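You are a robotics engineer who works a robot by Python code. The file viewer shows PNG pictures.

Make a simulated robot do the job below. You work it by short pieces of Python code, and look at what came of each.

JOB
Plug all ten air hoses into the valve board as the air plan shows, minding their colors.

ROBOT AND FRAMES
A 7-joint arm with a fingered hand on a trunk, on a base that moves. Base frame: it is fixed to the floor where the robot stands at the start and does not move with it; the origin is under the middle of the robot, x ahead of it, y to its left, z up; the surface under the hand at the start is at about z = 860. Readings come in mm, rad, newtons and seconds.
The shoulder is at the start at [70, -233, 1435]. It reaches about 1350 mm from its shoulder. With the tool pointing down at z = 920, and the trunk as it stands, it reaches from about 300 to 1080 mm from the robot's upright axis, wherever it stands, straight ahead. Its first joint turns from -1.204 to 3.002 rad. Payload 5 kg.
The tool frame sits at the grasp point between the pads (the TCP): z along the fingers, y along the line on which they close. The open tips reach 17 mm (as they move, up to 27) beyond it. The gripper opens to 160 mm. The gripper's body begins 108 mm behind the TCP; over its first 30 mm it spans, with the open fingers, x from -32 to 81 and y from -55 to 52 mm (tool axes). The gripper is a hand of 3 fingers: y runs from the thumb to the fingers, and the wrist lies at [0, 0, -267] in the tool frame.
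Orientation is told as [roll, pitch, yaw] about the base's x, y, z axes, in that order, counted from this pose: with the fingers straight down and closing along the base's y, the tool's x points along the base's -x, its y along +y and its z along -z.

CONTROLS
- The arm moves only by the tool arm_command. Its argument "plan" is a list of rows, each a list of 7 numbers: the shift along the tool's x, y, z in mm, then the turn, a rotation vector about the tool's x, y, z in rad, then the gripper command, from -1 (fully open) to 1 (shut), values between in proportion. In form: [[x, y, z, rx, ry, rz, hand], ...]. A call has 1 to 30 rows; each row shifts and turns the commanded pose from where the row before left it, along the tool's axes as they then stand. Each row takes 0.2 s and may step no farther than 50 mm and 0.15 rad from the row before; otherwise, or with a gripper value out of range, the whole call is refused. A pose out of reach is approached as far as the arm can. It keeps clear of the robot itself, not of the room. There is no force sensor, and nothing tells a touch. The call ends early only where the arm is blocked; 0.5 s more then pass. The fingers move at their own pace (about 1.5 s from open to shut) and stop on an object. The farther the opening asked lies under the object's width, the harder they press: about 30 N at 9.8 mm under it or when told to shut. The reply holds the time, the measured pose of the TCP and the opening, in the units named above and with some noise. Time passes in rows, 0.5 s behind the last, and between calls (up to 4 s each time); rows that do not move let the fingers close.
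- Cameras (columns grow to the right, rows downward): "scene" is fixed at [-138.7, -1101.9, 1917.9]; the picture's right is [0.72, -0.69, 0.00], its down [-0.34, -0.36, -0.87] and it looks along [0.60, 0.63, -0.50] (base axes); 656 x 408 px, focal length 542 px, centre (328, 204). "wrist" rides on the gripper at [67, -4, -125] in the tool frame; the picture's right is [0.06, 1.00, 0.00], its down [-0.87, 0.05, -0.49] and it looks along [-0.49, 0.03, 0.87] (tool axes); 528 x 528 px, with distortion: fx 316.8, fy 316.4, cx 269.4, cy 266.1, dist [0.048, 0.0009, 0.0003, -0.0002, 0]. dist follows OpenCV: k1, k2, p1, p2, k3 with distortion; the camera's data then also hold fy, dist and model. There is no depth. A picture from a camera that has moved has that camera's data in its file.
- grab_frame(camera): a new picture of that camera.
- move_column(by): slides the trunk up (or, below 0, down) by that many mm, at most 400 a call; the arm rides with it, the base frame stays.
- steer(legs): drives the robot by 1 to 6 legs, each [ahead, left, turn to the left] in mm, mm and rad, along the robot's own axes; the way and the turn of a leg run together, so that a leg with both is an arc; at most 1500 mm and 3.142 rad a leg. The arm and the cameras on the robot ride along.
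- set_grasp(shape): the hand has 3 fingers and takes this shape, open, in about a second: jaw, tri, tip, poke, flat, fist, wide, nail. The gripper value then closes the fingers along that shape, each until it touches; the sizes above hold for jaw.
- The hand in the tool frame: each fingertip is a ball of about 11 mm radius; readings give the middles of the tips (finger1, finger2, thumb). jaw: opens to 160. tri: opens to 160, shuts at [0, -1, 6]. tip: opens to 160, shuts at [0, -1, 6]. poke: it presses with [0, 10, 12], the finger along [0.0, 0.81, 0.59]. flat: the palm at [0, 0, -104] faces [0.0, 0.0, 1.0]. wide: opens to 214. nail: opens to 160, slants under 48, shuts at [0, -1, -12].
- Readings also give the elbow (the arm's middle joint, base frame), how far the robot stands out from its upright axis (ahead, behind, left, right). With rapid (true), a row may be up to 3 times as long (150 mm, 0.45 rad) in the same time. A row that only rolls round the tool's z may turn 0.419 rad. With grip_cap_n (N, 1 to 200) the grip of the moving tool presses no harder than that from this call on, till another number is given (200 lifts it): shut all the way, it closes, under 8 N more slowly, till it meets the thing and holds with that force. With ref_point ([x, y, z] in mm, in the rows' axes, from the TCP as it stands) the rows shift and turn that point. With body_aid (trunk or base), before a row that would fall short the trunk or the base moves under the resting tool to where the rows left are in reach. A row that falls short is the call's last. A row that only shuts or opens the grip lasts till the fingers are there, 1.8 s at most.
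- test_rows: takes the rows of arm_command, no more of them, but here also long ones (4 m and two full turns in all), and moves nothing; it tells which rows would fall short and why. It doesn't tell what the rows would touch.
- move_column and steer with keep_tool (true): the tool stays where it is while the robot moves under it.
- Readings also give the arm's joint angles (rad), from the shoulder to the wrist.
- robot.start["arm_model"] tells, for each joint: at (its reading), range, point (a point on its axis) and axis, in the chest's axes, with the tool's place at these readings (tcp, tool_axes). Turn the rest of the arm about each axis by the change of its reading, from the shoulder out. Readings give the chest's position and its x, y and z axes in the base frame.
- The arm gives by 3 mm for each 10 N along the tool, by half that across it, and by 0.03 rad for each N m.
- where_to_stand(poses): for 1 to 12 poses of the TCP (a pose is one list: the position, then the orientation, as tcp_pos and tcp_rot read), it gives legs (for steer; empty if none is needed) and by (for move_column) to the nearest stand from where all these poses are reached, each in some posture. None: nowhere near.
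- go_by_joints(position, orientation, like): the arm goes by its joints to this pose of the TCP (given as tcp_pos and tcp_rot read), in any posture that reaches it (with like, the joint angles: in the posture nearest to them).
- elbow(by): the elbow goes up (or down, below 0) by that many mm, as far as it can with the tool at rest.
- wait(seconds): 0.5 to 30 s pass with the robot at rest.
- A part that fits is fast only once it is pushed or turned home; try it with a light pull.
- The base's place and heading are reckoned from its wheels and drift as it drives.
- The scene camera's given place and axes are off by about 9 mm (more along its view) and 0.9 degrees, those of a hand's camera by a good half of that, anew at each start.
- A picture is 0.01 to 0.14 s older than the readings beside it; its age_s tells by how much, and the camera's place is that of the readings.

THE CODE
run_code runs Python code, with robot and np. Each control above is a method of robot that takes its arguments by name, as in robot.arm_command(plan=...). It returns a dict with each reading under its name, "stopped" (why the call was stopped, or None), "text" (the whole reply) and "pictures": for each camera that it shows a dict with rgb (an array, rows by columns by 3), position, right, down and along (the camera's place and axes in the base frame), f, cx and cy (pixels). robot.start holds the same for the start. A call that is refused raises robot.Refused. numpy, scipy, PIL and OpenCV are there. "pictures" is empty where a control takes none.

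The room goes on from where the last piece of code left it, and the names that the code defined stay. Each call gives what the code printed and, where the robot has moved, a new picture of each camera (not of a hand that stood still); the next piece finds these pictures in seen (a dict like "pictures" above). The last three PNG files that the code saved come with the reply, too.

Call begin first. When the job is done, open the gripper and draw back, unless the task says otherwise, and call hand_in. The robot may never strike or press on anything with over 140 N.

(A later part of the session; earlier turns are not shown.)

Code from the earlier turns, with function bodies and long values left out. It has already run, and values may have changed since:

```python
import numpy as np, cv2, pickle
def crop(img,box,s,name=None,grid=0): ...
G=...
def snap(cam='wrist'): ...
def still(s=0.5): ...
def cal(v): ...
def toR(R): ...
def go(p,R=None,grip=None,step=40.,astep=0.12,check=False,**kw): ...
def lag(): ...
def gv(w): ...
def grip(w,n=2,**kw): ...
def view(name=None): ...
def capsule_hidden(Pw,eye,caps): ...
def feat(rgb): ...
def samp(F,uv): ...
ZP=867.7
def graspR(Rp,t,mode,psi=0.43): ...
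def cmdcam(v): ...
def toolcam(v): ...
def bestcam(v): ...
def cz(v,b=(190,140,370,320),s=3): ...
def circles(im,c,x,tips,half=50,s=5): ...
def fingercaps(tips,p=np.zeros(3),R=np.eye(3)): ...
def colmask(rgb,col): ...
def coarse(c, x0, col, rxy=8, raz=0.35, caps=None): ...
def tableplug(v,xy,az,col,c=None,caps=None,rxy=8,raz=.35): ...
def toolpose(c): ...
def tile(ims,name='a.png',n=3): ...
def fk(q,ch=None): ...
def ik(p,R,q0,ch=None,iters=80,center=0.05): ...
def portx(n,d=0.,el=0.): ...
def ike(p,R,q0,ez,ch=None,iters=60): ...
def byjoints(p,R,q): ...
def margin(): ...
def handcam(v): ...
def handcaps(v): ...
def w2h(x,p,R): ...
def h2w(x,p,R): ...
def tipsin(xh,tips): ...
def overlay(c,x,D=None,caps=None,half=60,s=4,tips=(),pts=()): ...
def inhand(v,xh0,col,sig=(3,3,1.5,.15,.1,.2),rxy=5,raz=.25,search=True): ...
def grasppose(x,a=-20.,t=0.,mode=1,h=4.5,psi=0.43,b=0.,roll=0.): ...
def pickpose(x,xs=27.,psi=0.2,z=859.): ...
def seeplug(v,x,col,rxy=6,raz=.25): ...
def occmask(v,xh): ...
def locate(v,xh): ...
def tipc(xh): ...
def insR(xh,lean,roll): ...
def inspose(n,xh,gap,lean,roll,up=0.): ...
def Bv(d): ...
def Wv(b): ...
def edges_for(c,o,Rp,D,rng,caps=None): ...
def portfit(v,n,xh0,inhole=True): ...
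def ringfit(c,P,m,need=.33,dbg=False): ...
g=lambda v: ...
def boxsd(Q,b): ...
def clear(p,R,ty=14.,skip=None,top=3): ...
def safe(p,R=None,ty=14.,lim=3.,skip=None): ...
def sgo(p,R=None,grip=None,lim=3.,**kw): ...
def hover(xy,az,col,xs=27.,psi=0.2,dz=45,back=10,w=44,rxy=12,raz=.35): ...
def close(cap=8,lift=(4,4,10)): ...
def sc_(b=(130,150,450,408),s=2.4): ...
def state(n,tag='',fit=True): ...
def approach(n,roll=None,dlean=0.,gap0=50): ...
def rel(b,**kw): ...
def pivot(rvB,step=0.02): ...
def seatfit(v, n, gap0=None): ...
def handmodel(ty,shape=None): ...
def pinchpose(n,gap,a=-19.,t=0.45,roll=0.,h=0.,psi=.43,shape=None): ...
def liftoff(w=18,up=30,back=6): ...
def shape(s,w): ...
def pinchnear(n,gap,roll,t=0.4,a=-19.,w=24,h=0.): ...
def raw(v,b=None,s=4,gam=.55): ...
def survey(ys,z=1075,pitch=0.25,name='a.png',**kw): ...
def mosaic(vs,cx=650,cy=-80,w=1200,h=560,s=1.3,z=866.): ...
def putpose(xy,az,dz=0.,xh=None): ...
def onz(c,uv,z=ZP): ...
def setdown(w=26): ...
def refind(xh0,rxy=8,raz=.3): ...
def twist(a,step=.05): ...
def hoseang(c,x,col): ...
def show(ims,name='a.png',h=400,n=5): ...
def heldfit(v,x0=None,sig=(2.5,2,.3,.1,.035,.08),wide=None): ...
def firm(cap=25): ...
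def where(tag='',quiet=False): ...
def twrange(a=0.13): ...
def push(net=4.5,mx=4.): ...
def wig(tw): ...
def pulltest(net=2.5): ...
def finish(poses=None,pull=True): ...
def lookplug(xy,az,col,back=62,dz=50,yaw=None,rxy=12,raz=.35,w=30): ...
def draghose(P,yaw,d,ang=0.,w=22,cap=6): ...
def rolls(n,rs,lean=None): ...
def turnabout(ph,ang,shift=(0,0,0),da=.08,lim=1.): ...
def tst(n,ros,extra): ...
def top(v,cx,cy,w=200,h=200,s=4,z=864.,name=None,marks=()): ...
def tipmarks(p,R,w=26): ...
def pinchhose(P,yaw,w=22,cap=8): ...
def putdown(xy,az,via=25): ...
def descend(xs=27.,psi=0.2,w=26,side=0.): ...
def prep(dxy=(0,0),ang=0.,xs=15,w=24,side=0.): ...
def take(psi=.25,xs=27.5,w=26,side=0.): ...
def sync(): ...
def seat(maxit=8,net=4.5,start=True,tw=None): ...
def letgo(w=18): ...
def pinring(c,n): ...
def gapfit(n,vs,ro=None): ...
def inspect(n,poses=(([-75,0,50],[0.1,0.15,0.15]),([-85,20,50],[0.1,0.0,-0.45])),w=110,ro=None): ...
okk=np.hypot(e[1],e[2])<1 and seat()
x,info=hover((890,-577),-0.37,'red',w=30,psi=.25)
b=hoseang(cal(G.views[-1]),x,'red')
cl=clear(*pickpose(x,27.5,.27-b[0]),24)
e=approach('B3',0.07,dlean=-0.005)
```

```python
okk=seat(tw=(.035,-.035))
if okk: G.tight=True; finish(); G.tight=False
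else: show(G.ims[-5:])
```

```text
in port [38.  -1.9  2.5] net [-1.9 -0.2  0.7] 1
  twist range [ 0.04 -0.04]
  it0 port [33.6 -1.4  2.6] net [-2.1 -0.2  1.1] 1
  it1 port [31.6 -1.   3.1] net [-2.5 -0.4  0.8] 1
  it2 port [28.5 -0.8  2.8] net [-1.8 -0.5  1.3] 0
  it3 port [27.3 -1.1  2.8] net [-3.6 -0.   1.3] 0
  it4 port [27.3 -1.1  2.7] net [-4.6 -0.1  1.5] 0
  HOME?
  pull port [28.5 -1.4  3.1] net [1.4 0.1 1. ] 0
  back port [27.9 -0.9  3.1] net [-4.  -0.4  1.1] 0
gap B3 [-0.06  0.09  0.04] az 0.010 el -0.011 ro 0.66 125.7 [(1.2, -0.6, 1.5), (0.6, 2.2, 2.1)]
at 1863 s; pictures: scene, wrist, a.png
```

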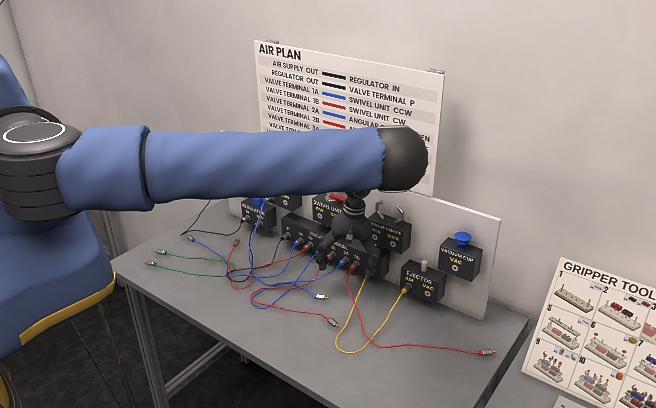

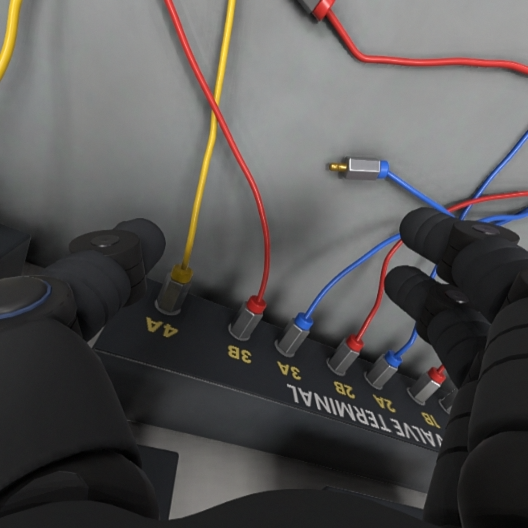

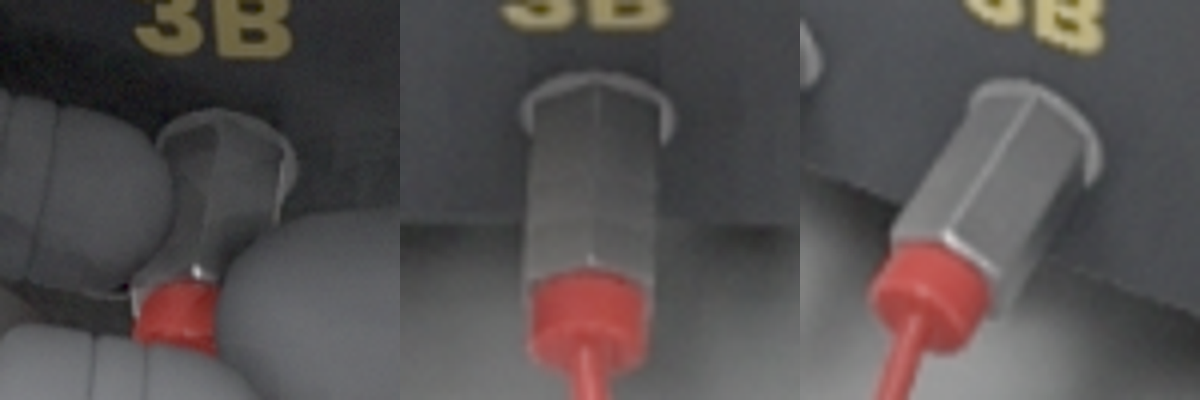

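```python
sgo([715,-190,985],[0,0,-0.3],grip=gv(30)); sync()
x,info=hover(G.park['M1b'][:2],G.park['M1b'][3],'blue',w=30,psi=-.1); v=G.views[-1]; b=hoseang(cal(v),x,'blue'); print(b)
show(G.ims+[top(v,715,-165,130,130,4,marks=tipmarks(*pickpose(x,27.5,.35-b[0]),26))],h=520)
```

```text
sync [-1.5  0.5 -0.7] [-1. -2.  1.]
hover [ 720.095 -185.453   -0.989] 75.3 1.92 q[ 1.34  0.6  -1.81  1.74 -1.24 -0.25  2.22] m=0.23(j5) elbow [ 539. -519. 1412.] [(31.8, 'ff1', 'plugA3'), (31.8, 'ff2', 'plugA3')]
(np.float64(0.58), 1.0)
at 1870 s; pictures: scene, wrist, a.png
```

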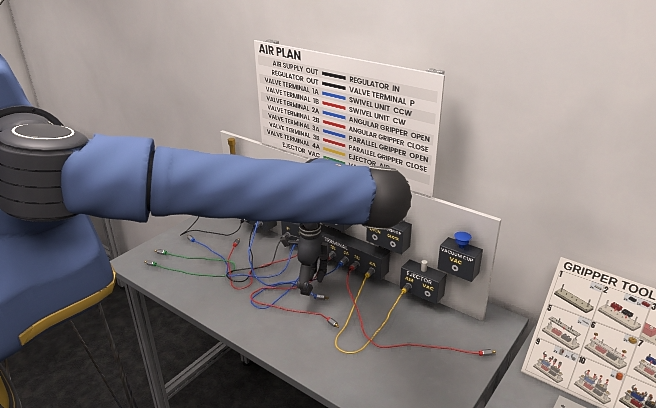

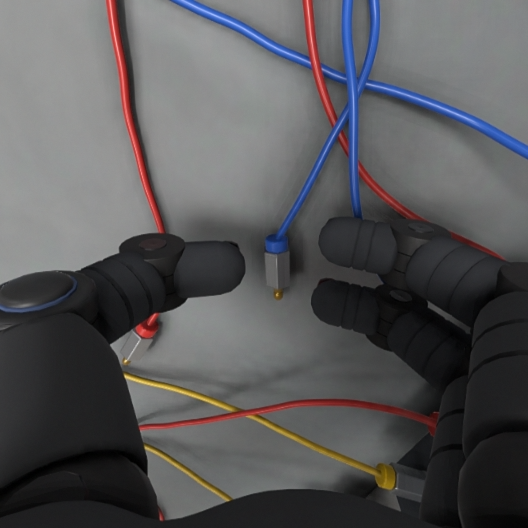

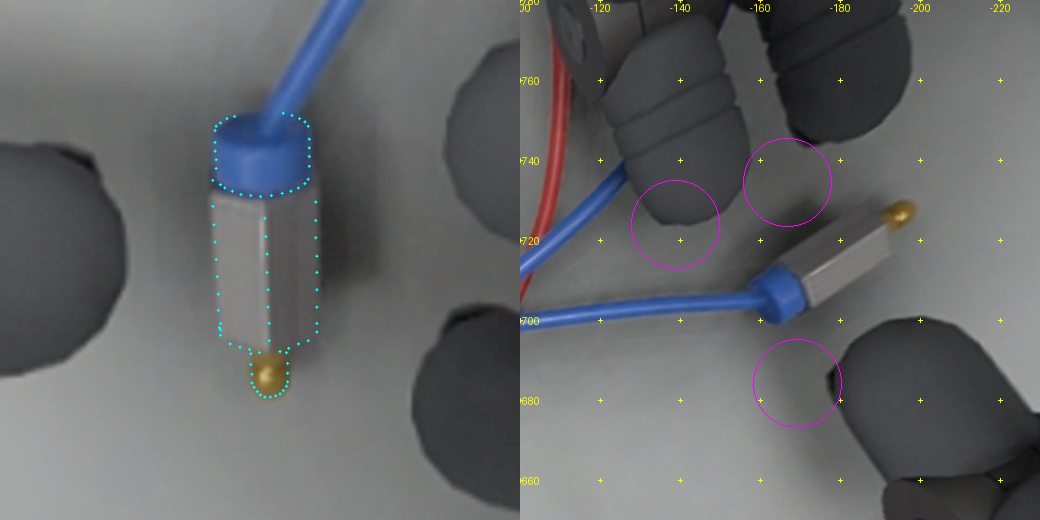

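```python
if take(psi=-.1,side=-10): rolls('AGO',(0,.1,.2))
```

```text
down 860.0 858.2 [27.77  1.95  8.01  0.11  0.    0.51] 70.8
 shut 8.0 [[14.9, 6.2, -11.2], [-14.6, 15.5, -11.6], [0.1, -20.5, -12.9]]
 held 1.2 [[14.9, 3.8, -12.0], [-14.3, 14.4, -12.2], [-0.5, -16.7, -12.6]] [28.116 -1.715  4.226 -0.037 -0.109  0.461] 53.4
firm [27.6  -1.85  4.23 -0.06 -0.12  0.49] 46.0 [[15.3, 2.0, -11.9], [-15.4, 12.2, -10.4], [0.4, -14.5, -12.4]]
GOOD
  0 [(9.6, 'th1', 'ag'), (9.6, 'th2', 'ag'), (13.9, 'box', 'agj')]
  0.1 [(9.6, 'th1', 'ag'), (9.6, 'th2', 'ag'), (12.8, 'box', 'agj')]
  0.2 [(9.6, 'th1', 'ag'), (9.6, 'th2', 'ag'), (11.0, 'box', 'agj')]
at 1883 s; pictures: scene, wrist, a.png
```

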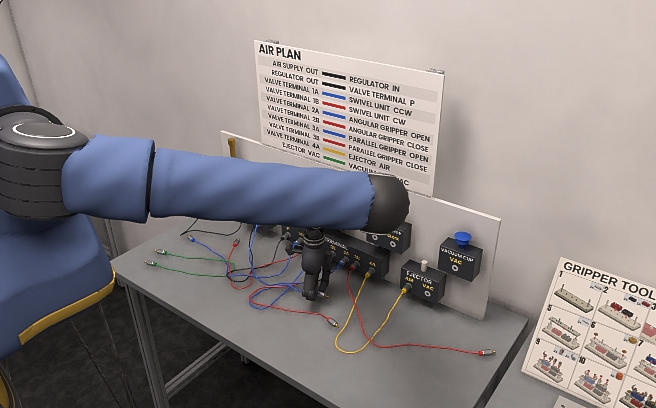

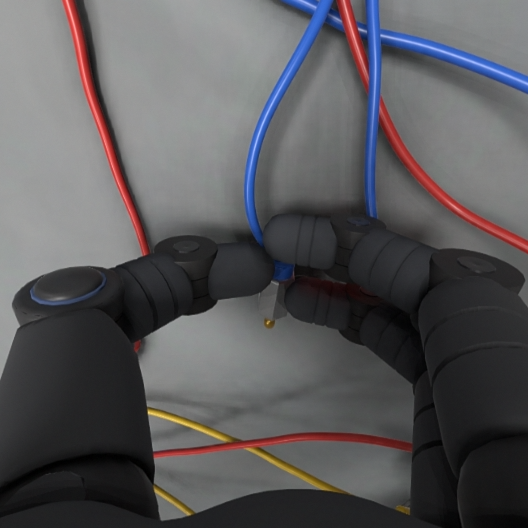

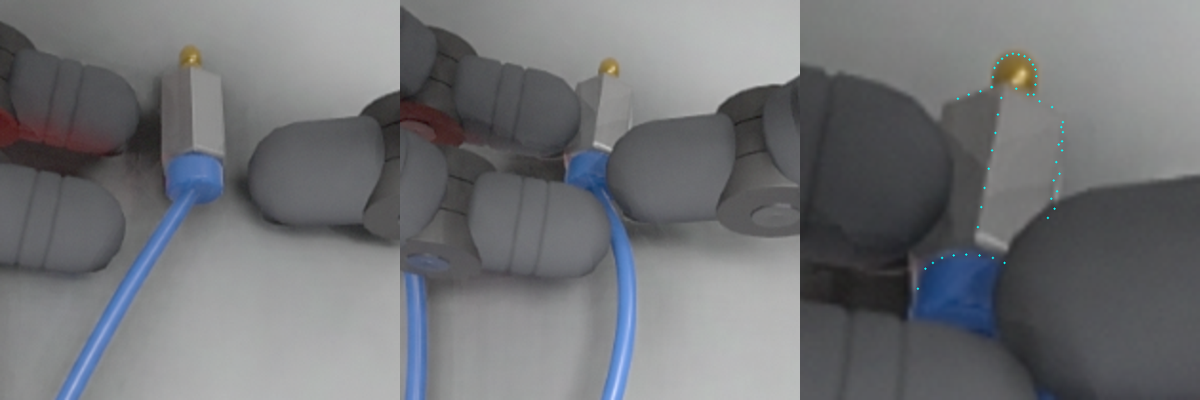

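```python
sgo([712,-230,900],step=6); sgo([730,-275,945],[0,0,-0.5],step=6,astep=.08); sgo([765,-262,1030],[0.1,0,0.2],step=6,astep=.08)
e=approach('AGO',0.1,dlean=-0.02); show(G.ims)
```

```text
far tip [-48.3  -0.9   0.8] az/el -0.017 -0.014 xh [28.13 -2.04  4.28 -0.08 -0.11  0.51] 43.3 ['AGO', 'AGC', 'EVAC'] lag [ 1.2 -0.4  0.8]
near tip [-14.5  -0.7   0.8] az/el 0.014 -0.041 xh [27.89 -2.01  4.28 -0.06 -0.13  0.52] 43.6 ['AGO', 'EVAC'] lag [ 0.7 -0.8  1. ]
fine tip [-4.8  0.  -0.2] az/el 0.011 -0.047 xh [27.6  -2.06  4.27 -0.07 -0.13  0.52] 43.3 ['AGO', 'EVAC'] lag [ 1.2 -0.7  0.9]
q[ 1.55  0.73 -1.86  1.62 -1.13 -0.02  0.67] m=0.33(j5) elbow [ 513. -580. 1527.] [(4.9, 'ff0', 'ag'), (7.2, 'ff1', 'ag'), (9.4, 'th1', 'ag')]
at 1898 s; pictures: scene, wrist, a.png
```

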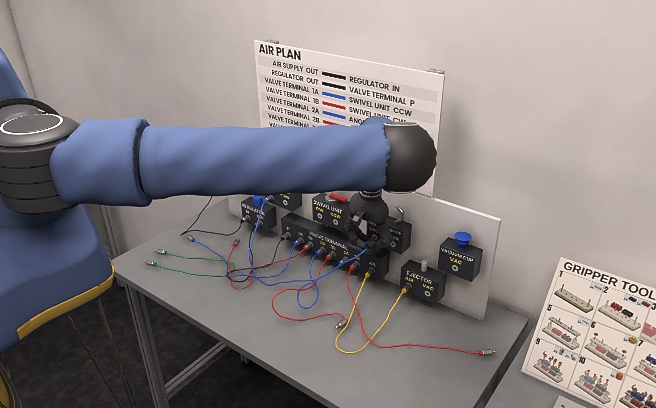

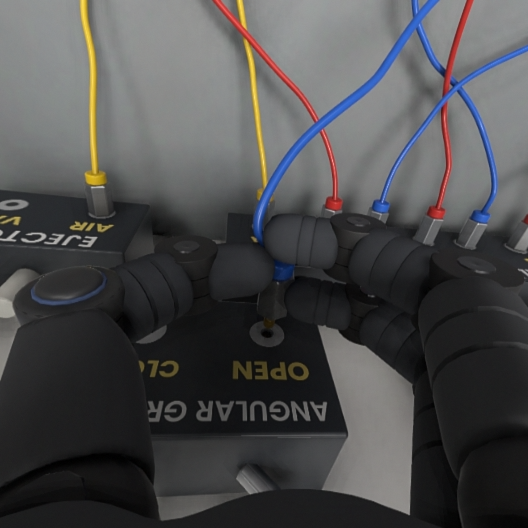

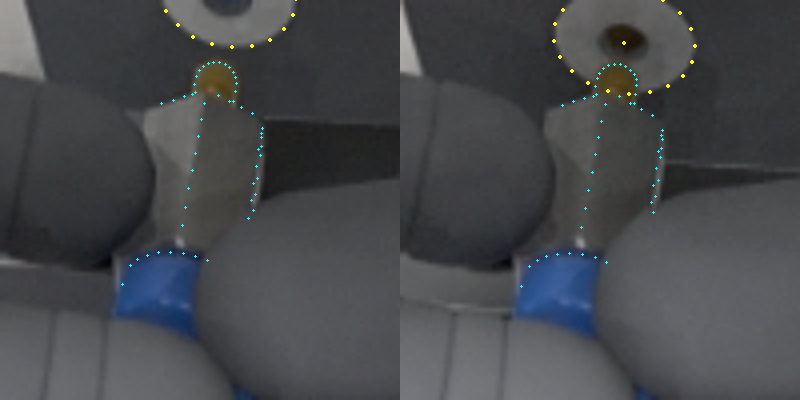

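```python
okk=seat()
if okk:
    finish(); sgo(G.pc+Wv([-50,-20,0]),[0,0.1,0.15]); sgo([655,-310,1010],[0,0,0.15]); sync(); v=view(); top(v,680,-290,220,220,3.5,name='b.png')
else: show(G.ims[-5:])
```

```text
in port [37.2 -1.9  4.2] net [-1.6 -0.8 -1. ] 1
  twist range [ 0.12 -0.12]
  it0 port [33.1 -2.2  2.5] net [-2.4 -0.5  0.8] 2
  it1 port [29.8 -2.1  2.7] net [-1.8 -0.2  0.6] 0
  it2 port [28.3 -1.6  2.2] net [-4.6 -0.7  1.1] 1
  it3 port [27.8 -1.5  2.7] net [-4.  -0.8  0.4] 0
  it4 port [27.4 -1.1  2.8] net [-4.  -1.1  0.1] 0
  it5 port [27.1 -1.2  2.6] net [-4.3 -1.   0.1] 0
  HOME?
  pull port [28.1 -2.4  2.3] net [1.4 0.1 0.4] 0
  back port [28.1 -2.1  2.8] net [-4.5 -0.2  0. ] 1
gap AGO [-0.38  0.04  0.1 ] az -0.023 el -0.029 ro 0.65 122.6 [(0.9, -1.6, 1.6), (1.2, -1.0, 2.3)]
sync [2.2 0.7 2.2] [ 3.  2. -2.]
at 1948 s; pictures: scene, wrist, a.png, b.png
```

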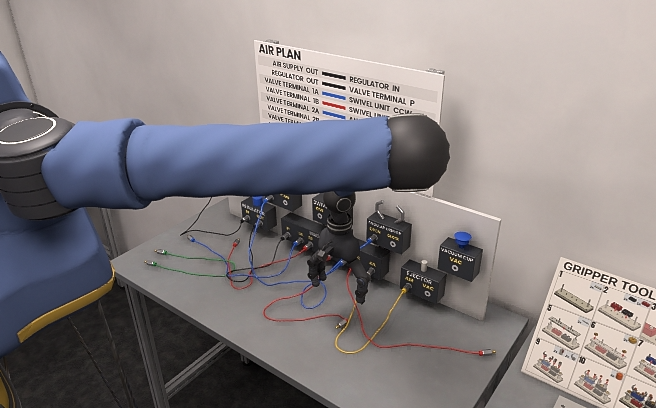

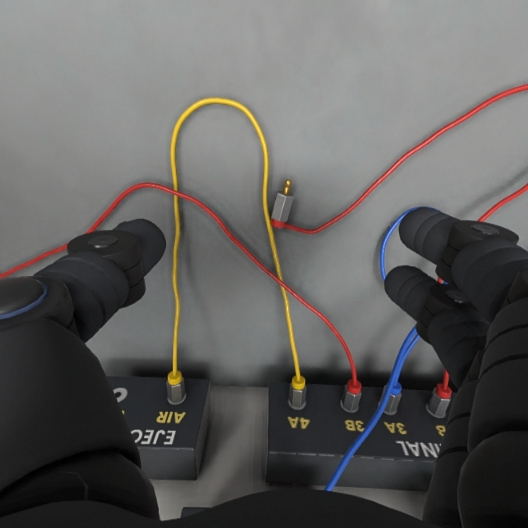

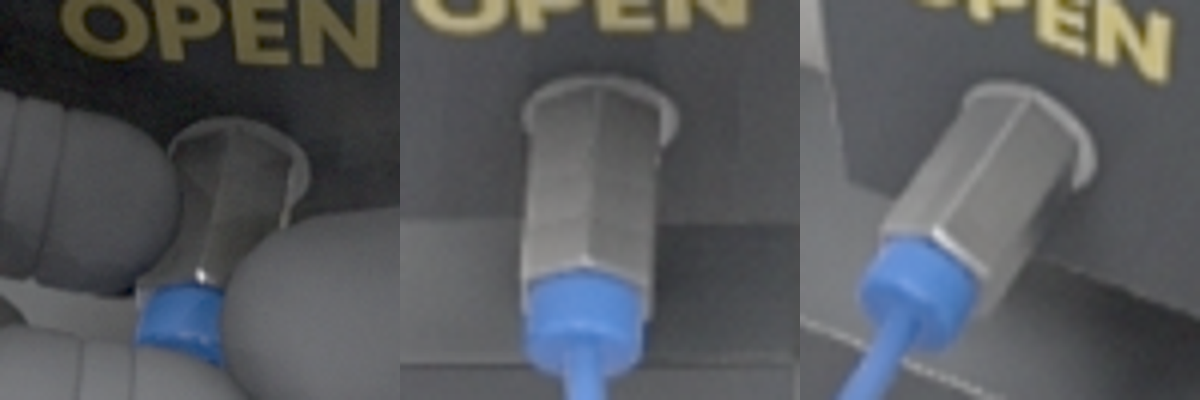

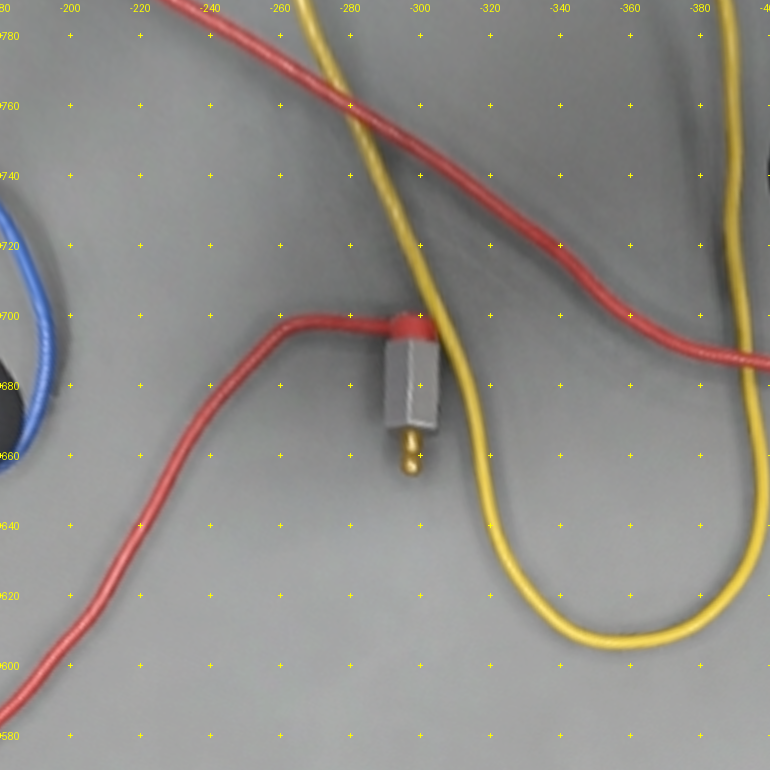

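```python
pinchhose((668,-237),-0.9,cap=5); turnabout([0,0],0,(-42,28,0)); grip(26,3); go(G.pc+[0,0,30],step=10); sgo([625,-250,975],[0,0,-0.3],grip=gv(80)); still(); v=view()
show(G.ims+[top(v,640,-250,180,180,3)],h=500)
```

```text
[[14.6, 4.2, -10.8], [-14.6, 5.0, -10.6], [0.4, -9.2, -12.2]]
at 1966 s; pictures: scene, wrist, a.png
```

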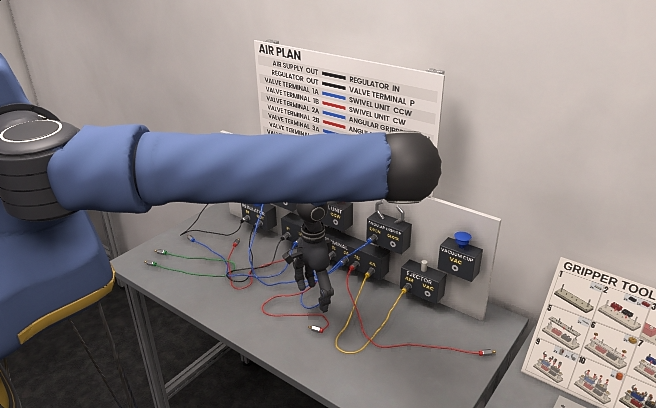

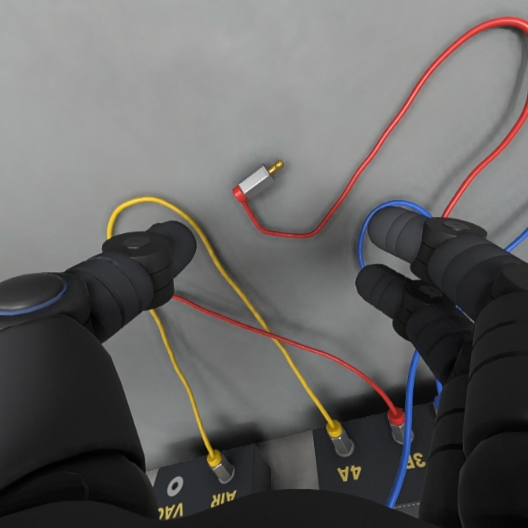

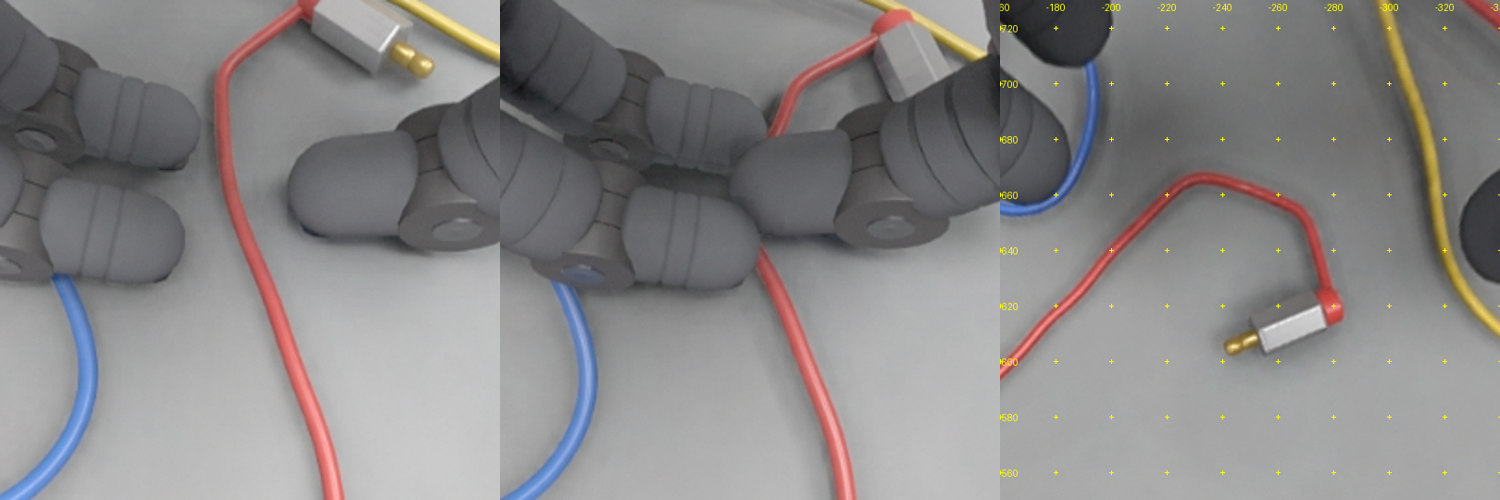

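```python
sgo([615,-260,960],[0,0,0.9],grip=gv(30)); sgo([615,-262,950],[0,0,1.9])
x,info=hover((609,-253),1.93,'red',xs=13,psi=0,w=30,back=0); print(hoseang(cal(G.views[-1]),x,'red'))
prep((-42,18),1.35,xs=13,w=22); b=hoseang(cal(G.views[-1]),G.x,'red'); print(margin()); show(G.ims)
```

```text
hover [ 607.08  -251.798    1.97 ] 84.3 1.95 q[ 1.52  0.77 -2.15  1.96 -1.01 -0.25 -0.81] m=0.42(j3) elbow [ 491. -606. 1496.] []
(np.float64(-1.46), 0.99)
 down 859.0 857.4 [13.61  0.01  8.91 -0.    0.    0.49] 76.0
plug [ 546.27  -266.533   -3.206] 77.5
hose (np.float64(-0.02), 1.0)
q[ 1.46  0.81 -2.14  2.03 -1.   -0.35 -2.17] m=0.43(j3) elbow [ 475. -617. 1469.]
at 1986 s; pictures: scene, wrist, a.png
```

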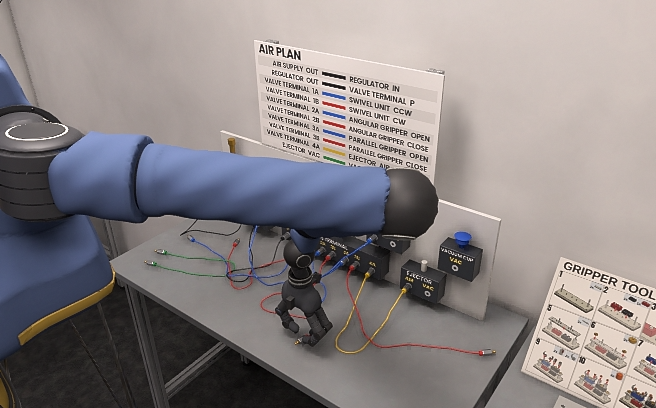

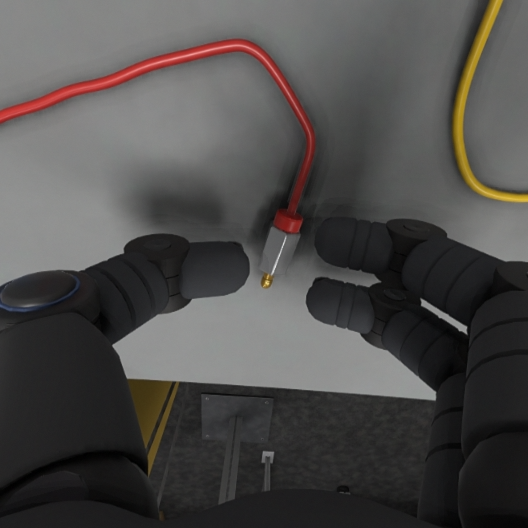

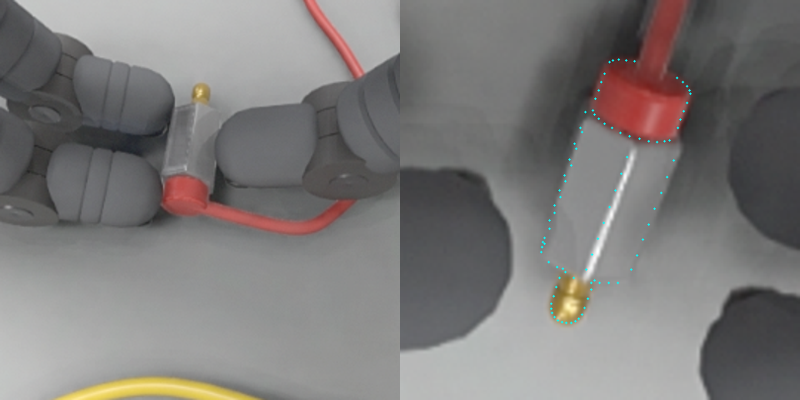

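```python
if take(psi=.3):
    rolls('AGC',(.1,.2,.3))
    sgo([580,-265,950],step=10); sgo([620,-250,1120],[0,0,2.6],step=10,astep=.08); sgo([650,-260,1150],[0,0,1.4],step=8,astep=.08); sgo([730,-310,1090],[0.1,0,0.25],step=8,astep=.08)
    e=approach('AGC',0.2,dlean=-0.015); show(G.pim+G.ims)
```

```text
down 858.9 857.3 [27.58 -6.    8.66 -0.3  -0.    0.58] 79.4
 shut 4.2 [[14.4, 6.5, -11.5], [-14.9, 14.9, -10.3], [-0.1, -17.9, -12.8]]
 held 0.7 [[14.5, 5.1, -10.6], [-15.7, 13.4, -11.4], [0.4, -16.2, -12.5]] [28.557 -2.99   4.24  -0.076 -0.088  0.555] 54.1
firm [28.37 -2.2   4.26 -0.07 -0.1   0.44] 45.5 [[14.8, 3.2, -11.4], [-15.7, 13.4, -11.4], [-0.7, -15.3, -12.8]]
GOOD
  0.1 [(7.5, 'ff2', 'ag'), (11.1, 'box', 'agj'), (14.9, 'ff0', 'plugAGO')]
  0.2 [(8.9, 'ff2', 'ag'), (11.8, 'box', 'agj'), (14.9, 'th0', 'ag')]
  0.3 [(11.0, 'ff2', 'ag'), (13.7, 'box', 'agj'), (14.9, 'th0', 'ag')]
far tip [-50.4   1.1  -0.4] az/el 0.000 -0.035 xh [27.77 -2.12  4.26 -0.08 -0.11  0.51] 45.1 ['AGC'] lag [ 0.1  1.1 -0.1]
near tip [-15.9   1.4   0.6] az/el -0.003 -0.012 xh [27.89 -2.29  4.28 -0.08 -0.11  0.5 ] 44.0 ['AGC', 'EVAC'] lag [-1.1  1.6  0.6]
fine tip [-5.3 -0.4 -0.6] az/el 0.004 -0.029 xh [27.62 -2.38  4.27 -0.08 -0.12  0.48] 45.6 ['AGC', 'EVAC'] lag [-1.1  1.4  0.3]
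q[ 1.6   0.82 -1.95  1.59 -1.02  0.11  0.56] m=0.45(j5) elbow [ 477. -618. 1537.] [(3.3, 'ff0', 'ag'), (5.1, 'ff1', 'ag'), (8.7, 'ff2', 'ag')]
at 2016 s; pictures: scene, wrist, a.png
```

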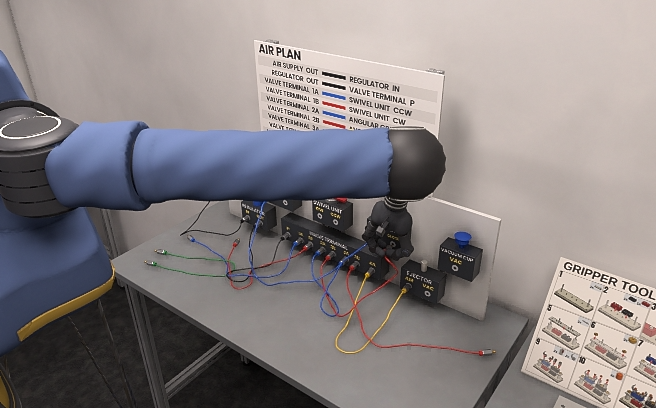

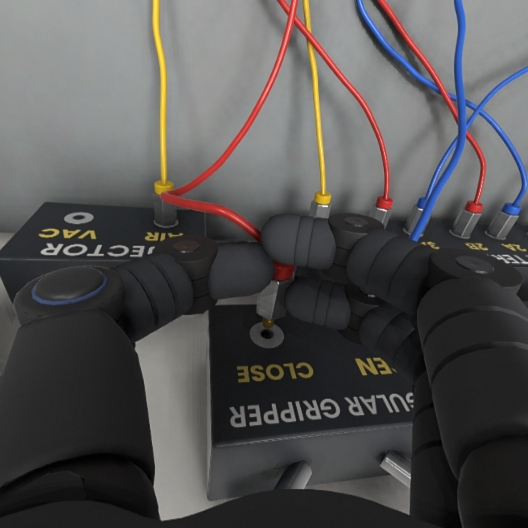

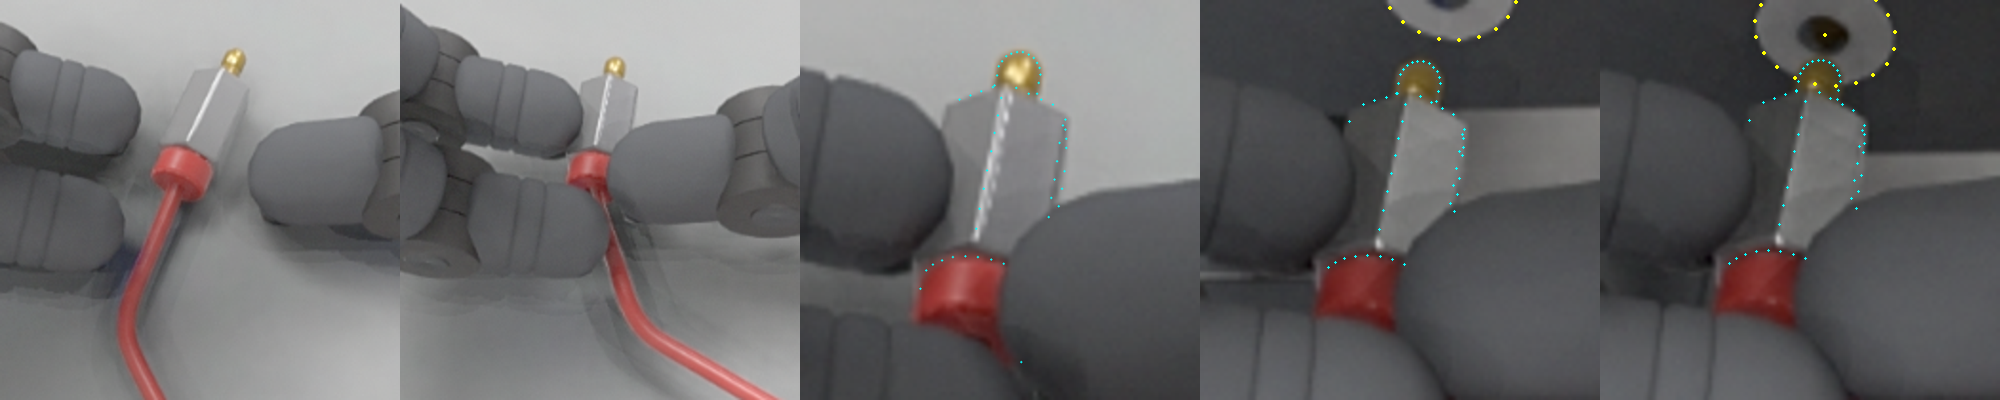

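```python
okk=seat()
if okk:
    finish(); ims=G.ims; sgo(G.pc+Wv([-50,-60,0]),[0,0.1,0.15]); sgo([780,-590,1000],[0,0,-0.1],grip=gv(60)); sync(); v=view(); top(v,830,-600,180,180,3.5,name='b.png')
else: show(G.ims[-5:])
```

```text
in port [37.7 -2.8  4. ] net [-1.5  0.1 -0.4] 2
  twist range [ 0.12 -0.12]
  it0 port [32.8 -2.1  2.5] net [-1.5 -0.5  1.2] 2
  it1 port [28.6 -1.4  1.8] net [-2.4 -1.4  1.8] 1
  it2 port [27.6 -0.8  2.4] net [-3.5 -1.6  1.1] 1
  it3 port [26.8 -0.3  3.6] net [-3.5 -1.9 -0.3] 1
  it4 port [26.8 -1.   2.1] net [-4.7 -1.6  1. ] 1
  HOME?
  pull port [27.  -1.2  3. ] net [ 2.4 -1.1  0. ] 1
  back port [27.  -0.9  3.8] net [-3.6 -1.4 -0.8] 1
gap AGC [-0.32  0.05  0.04] az -0.025 el -0.001 ro 0.64 123.5 [(-0.1, 2.1, 1.7), (1.6, -1.7, 2.5)]
sync [1.9 0.3 0.6] [-3.  2.  6.]
at 2059 s; pictures: scene, wrist, a.png, b.png
```

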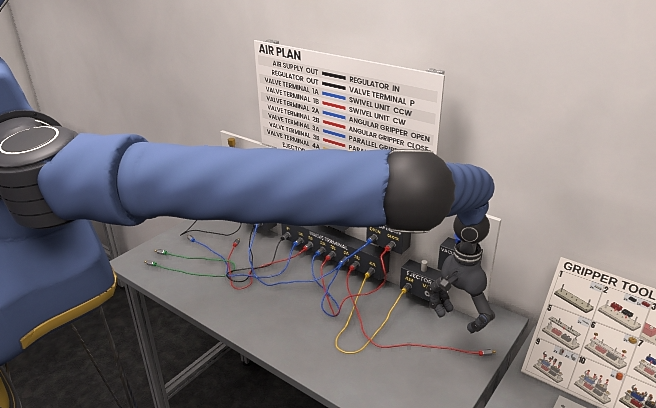

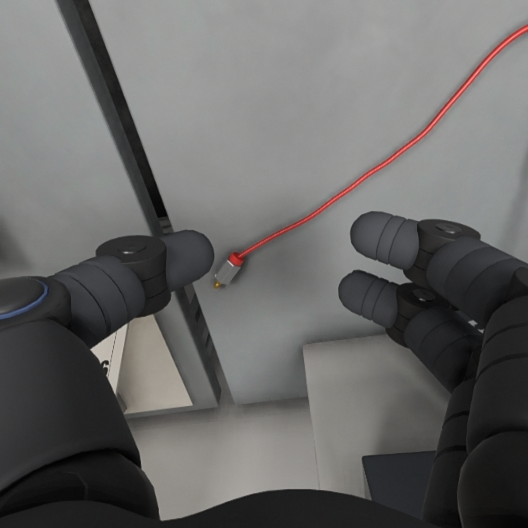

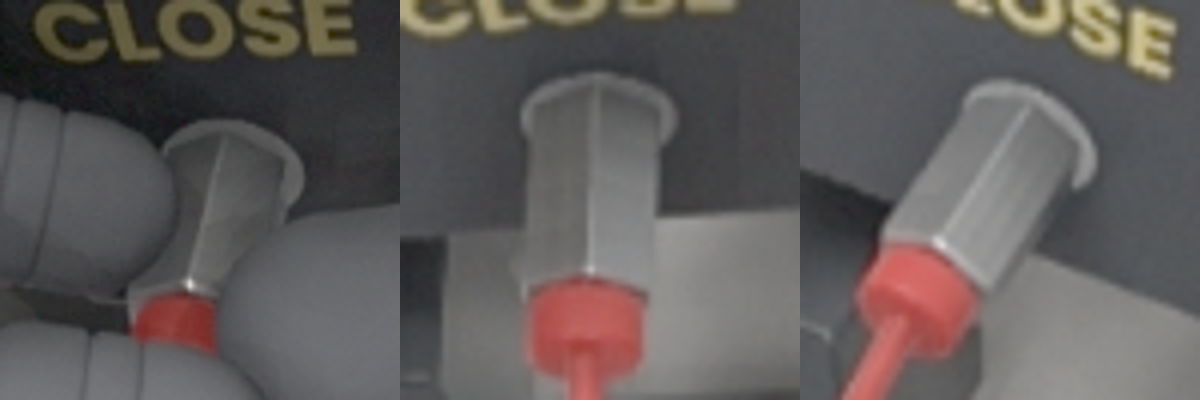

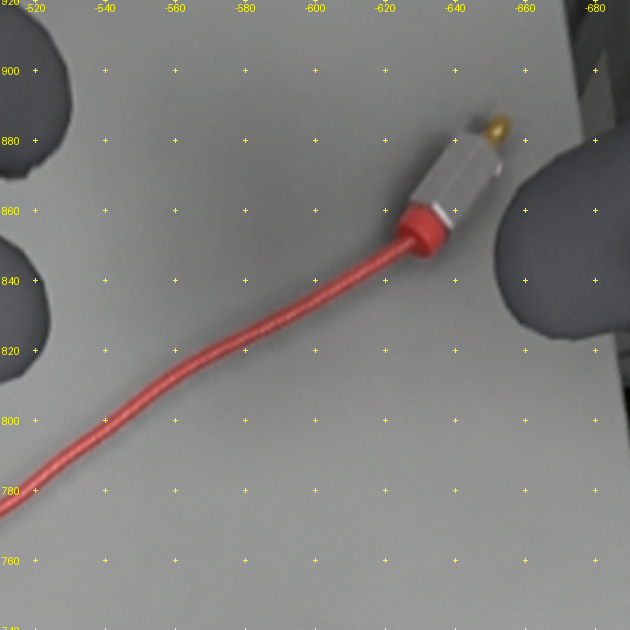

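```python
x,info=hover((875,-647),-0.62,'red',w=28,psi=-.05); b=hoseang(cal(G.views[-1]),x,'red'); print(b)
if info['score']>55 and 0.1<b[0]<.65 and take(psi=float(np.clip(.4-b[0],-.15,.25))): rolls('PGC',(0,.1,.2,.3))
```

```text
hover [ 872.979 -645.629   -0.646] 84.9 1.92 q[ 1.5   0.85 -2.09  1.1  -1.03  0.2   0.99] m=0.44(j5) elbow [ 463. -634. 1479.] []
(np.float64(0.43), 1.0)
 down 858.1 856.9 [27.22  0.88  9.43  0.04 -0.    0.5 ] 80.4
 shut 9.3 [[15.3, 7.5, -12.2], [-15.2, 16.7, -12.4], [-0.5, -20.5, -13.1]]
 held 1.9 [[15.0, 5.2, -11.9], [-15.0, 14.2, -10.5], [0.2, -16.3, -12.9]] [28.574 -1.234  4.262 -0.017 -0.068  0.437] 51.9
firm [28.05 -0.67  4.26 -0.06 -0.08  0.45] 38.5 [[14.3, 0.2, -12.2], [-15.0, 14.2, -10.5], [0.3, -14.1, -12.3]]
GOOD
  0 [(5.1, 'ff2', 'pg'), (11.9, 'ff0', 'plugPGO'), (11.9, 'ff1', 'plugPGO')]
  0.1 [(5.4, 'ff2', 'pg'), (14.7, 'th0', 'pg'), (15.7, 'th1', 'pg')]
  0.2 [(7.0, 'ff2', 'pg'), (14.8, 'th0', 'pg'), (16.1, 'th1', 'pg')]
  0.3 [(9.2, 'ff2', 'pg'), (14.8, 'th0', 'pg'), (16.5, 'th1', 'pg')]
at 2078 s; pictures: scene, wrist, a.png
```

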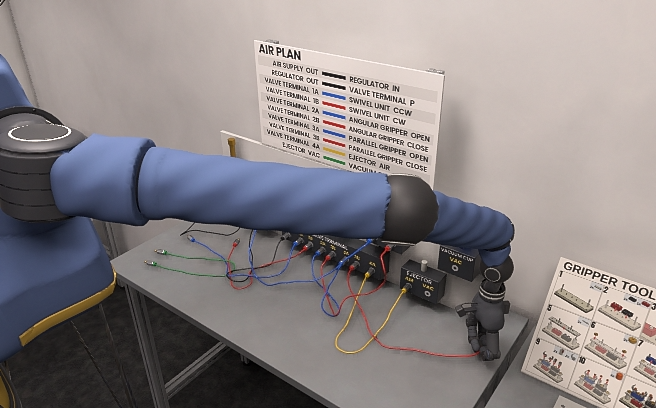

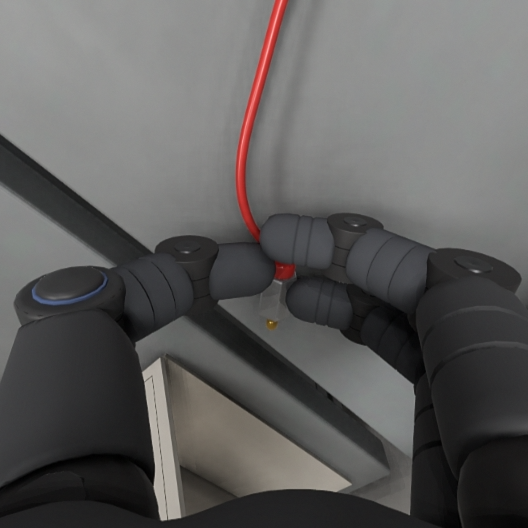

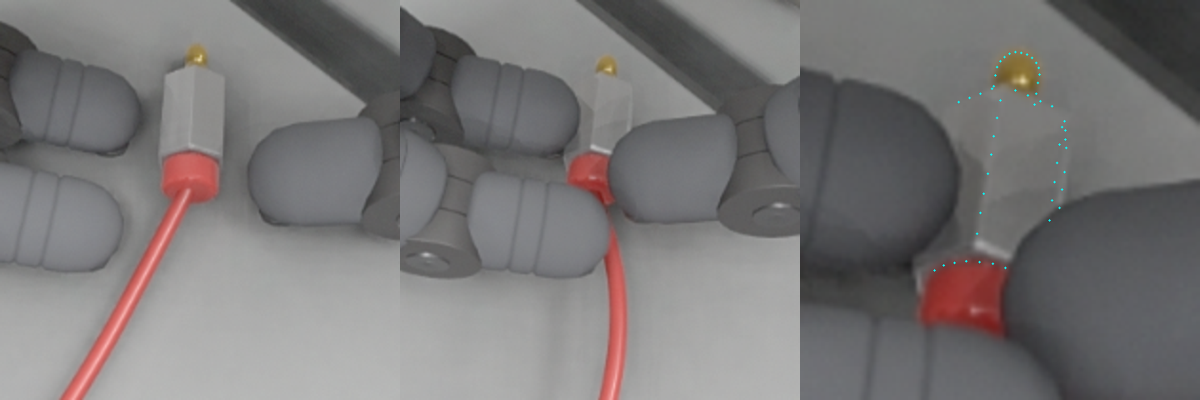

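```python
sgo([830,-600,920],step=10); sgo([760,-500,1020],[0,0,0.0],step=10,astep=.08); sgo([640,-370,1090],[0,0,0.6],step=10,astep=.08); sgo([600,-170,1110],[0,0,1.0],step=10,astep=.08); sgo([650,10,1080],[0,0,0.7],step=8,astep=.08); sgo([715,70,1050],[0.15,0,0.22],step=6,astep=.08); still()
crop(snap('scene')['rgb'],(200,170,450,360),5,'a.png'); print(lag(),G.r['fingertips'])
```

```text
(array([0.4, 1. , 4. ]), array([ 2.,  5., -3.])) [[14.3, 0.2, -12.2], [-15.0, 14.2, -10.5], [0.3, -14.1, -12.3]]
at 2102 s; pictures: scene, wrist, a.png
```

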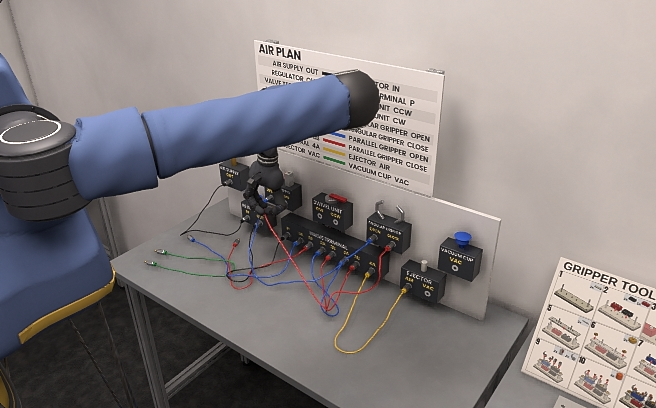

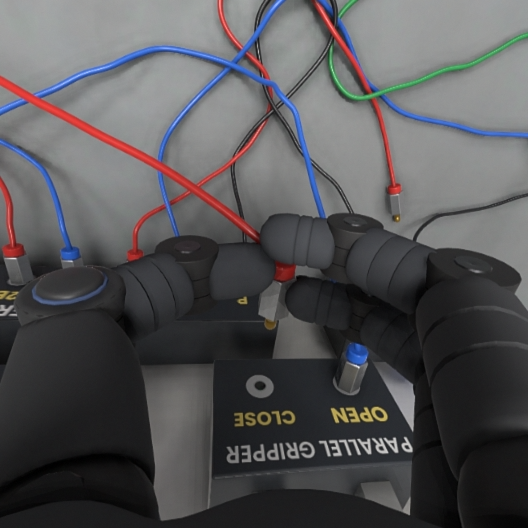

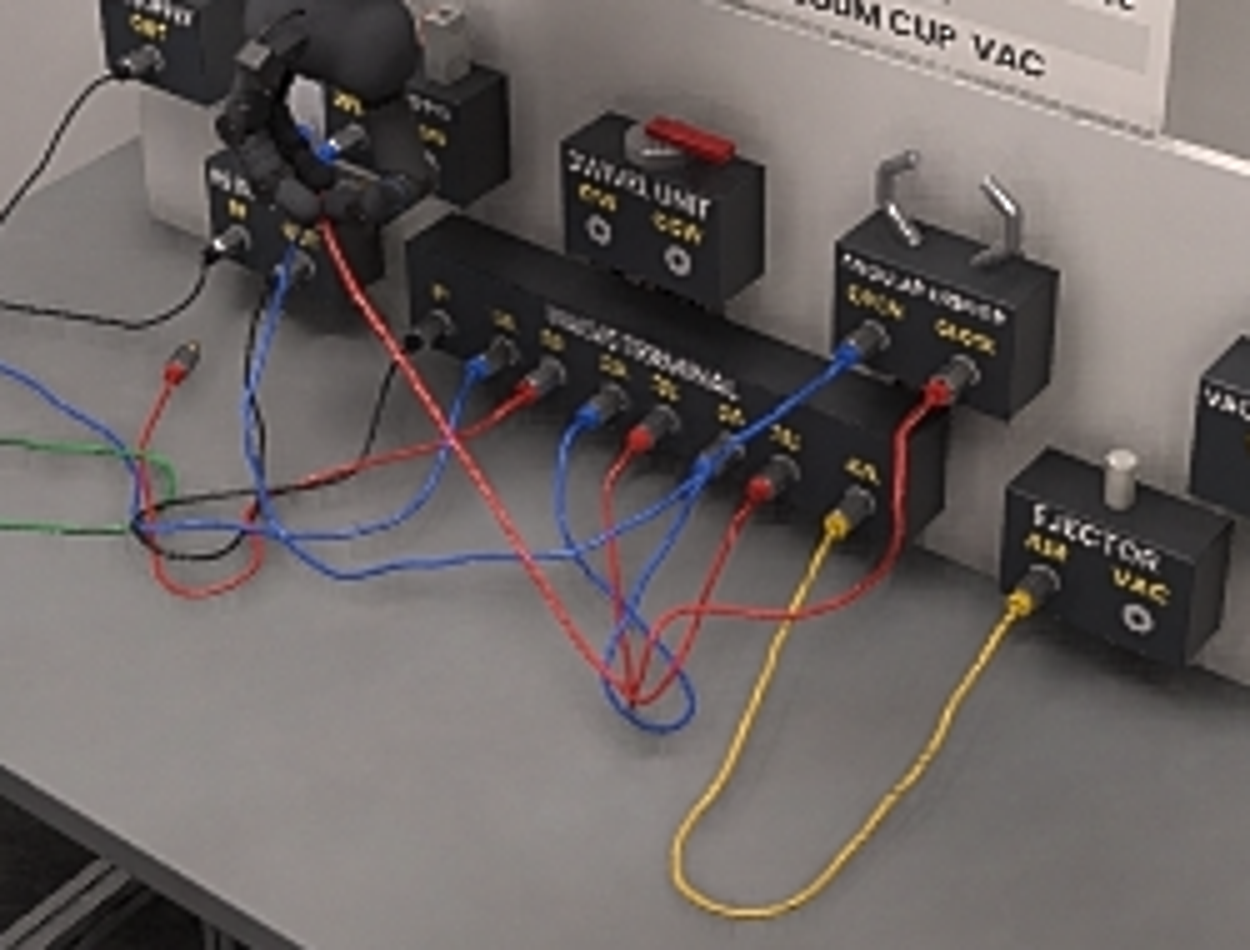

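```python
sync(); G.xh=heldfit(view())[0]
e=approach('PGC',0.2,dlean=-0.015)
okk=np.hypot(e[1],e[2])<1 and seat()
if okk: finish()
else: show(G.ims[-5:])
```

```text
sync [0.4 1.1 4.1] [ 2.  5. -3.]
far tip [-52.3  -0.3   0.4] az/el 0.002 -0.018 xh [28.36 -1.39  4.25 -0.09 -0.1   0.48] 40.8 ['PGC'] lag [-2.3 -0.3  0.4]
near tip [-16.2   0.5   0.8] az/el 0.020 -0.020 xh [28.31 -1.32  4.27 -0.07 -0.12  0.47] 43.3 ['PGC'] lag [-1.1  0.4  0.7]
fine tip [-3.7  0.  -1.5] az/el 0.027 -0.038 xh [28.02 -1.38  4.27 -0.07 -0.13  0.46] 44.0 ['PGC'] lag [ 0.5  0.3 -0.5]
fine tip [-6.4  0.1  1.6] az/el 0.013 -0.017 xh [28.34 -1.35  4.26 -0.08 -0.11  0.48] 0 ['PGC'] lag [-1.3  0.5  0.8]
fine tip [-4.6  0.  -0.7] az/el 0.014 -0.017 xh [28.34 -1.35  4.26 -0.08 -0.11  0.48] 0 ['PGC'] lag [-0.8  0.4  0.1]
q[ 1.59  0.31 -1.91  1.65 -1.02 -0.03  1.1 ] m=0.44(j5) elbow [ 616. -371. 1527.] [(3.4, 'ff0', 'pg'), (5.3, 'ff1', 'pg'), (8.7, 'ff2', 'pg')]
  in port [36.2 -1.8  4.3] net [-0.1  0.  -0.3] 1
  twist range [ 0.12 -0.12]
  it0 port [32.1 -1.1  3.4] net [-1.4 -0.6  0.4] 1
  it1 port [28.5 -1.2  4. ] net [-2.7 -0.3  0.2] 0
  it2 port [27.6 -0.5  3.7] net [-3.5 -0.9  0.1] 0
  it3 port [27.4 -0.9  3.7] net [-4.4 -0.6 -0.1] 0
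  HOME?
  pull port [27.5 -1.7  2.5] net [ 2.3 -0.   1.2] 0
  back port [27.  -1.4  2.2] net [-3.2 -0.3  1.6] 0
gap PGC [-0.09 -0.06  0.04] az -0.002 el -0.024 ro 0.59 125.6 [(0.1, -1.0, 1.8), (0.1, 0.5, 1.7)]
at 2146 s; pictures: scene, wrist, a.png
```

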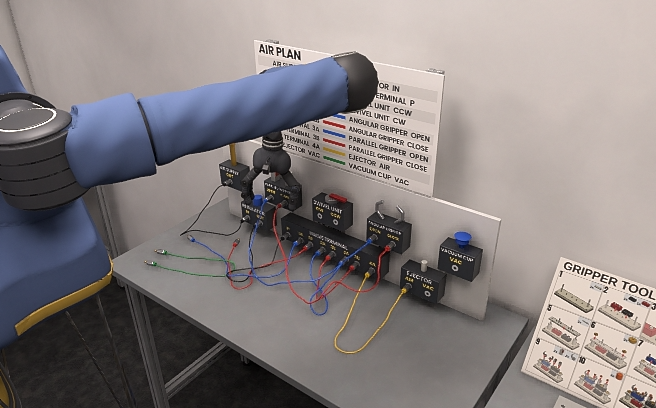

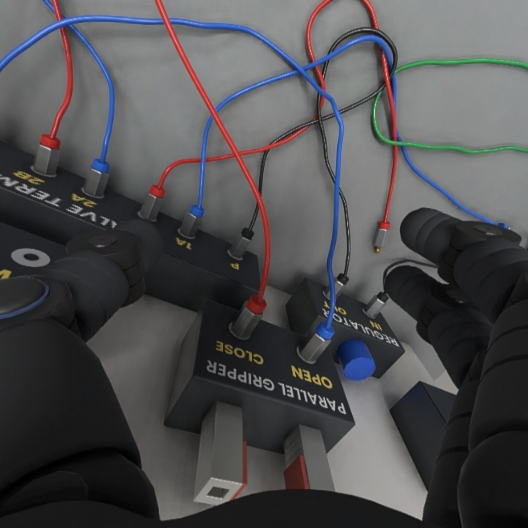

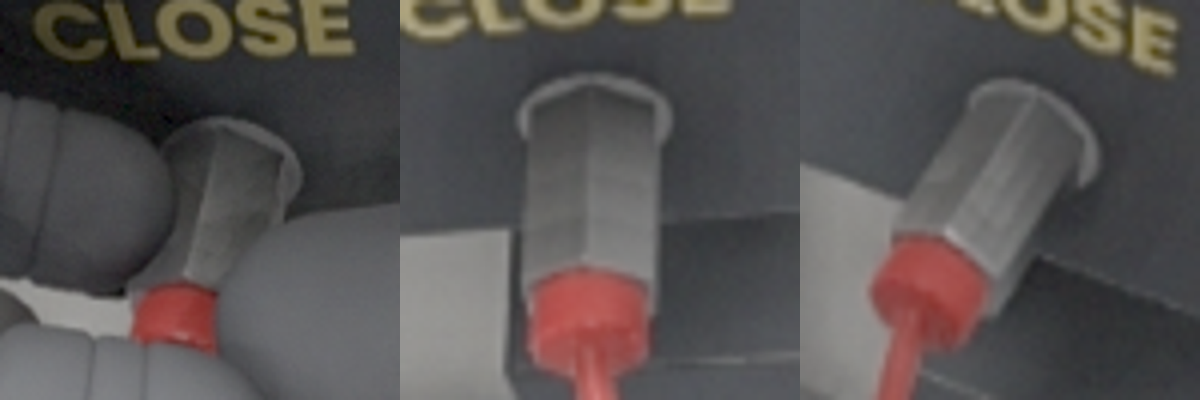

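```python
sgo(G.pc+Wv([-110,30,0]),[0,0.,0.15]); grip(160,1)
vs=[]
for q in ([600,80,1060],[580,200,1020],[540,330,1020]):
    sgo(q,[0.1,0,0.15]); still(); vs.append(view())
mosaic(vs,cx=610,cy=200,w=460,h=400,s=3.).save('a.png')
top(vs[0],620,90,180,180,4.5,z=868,name='b.png')
```

```text
at 2154 s; pictures: scene, wrist, a.png, b.png
```

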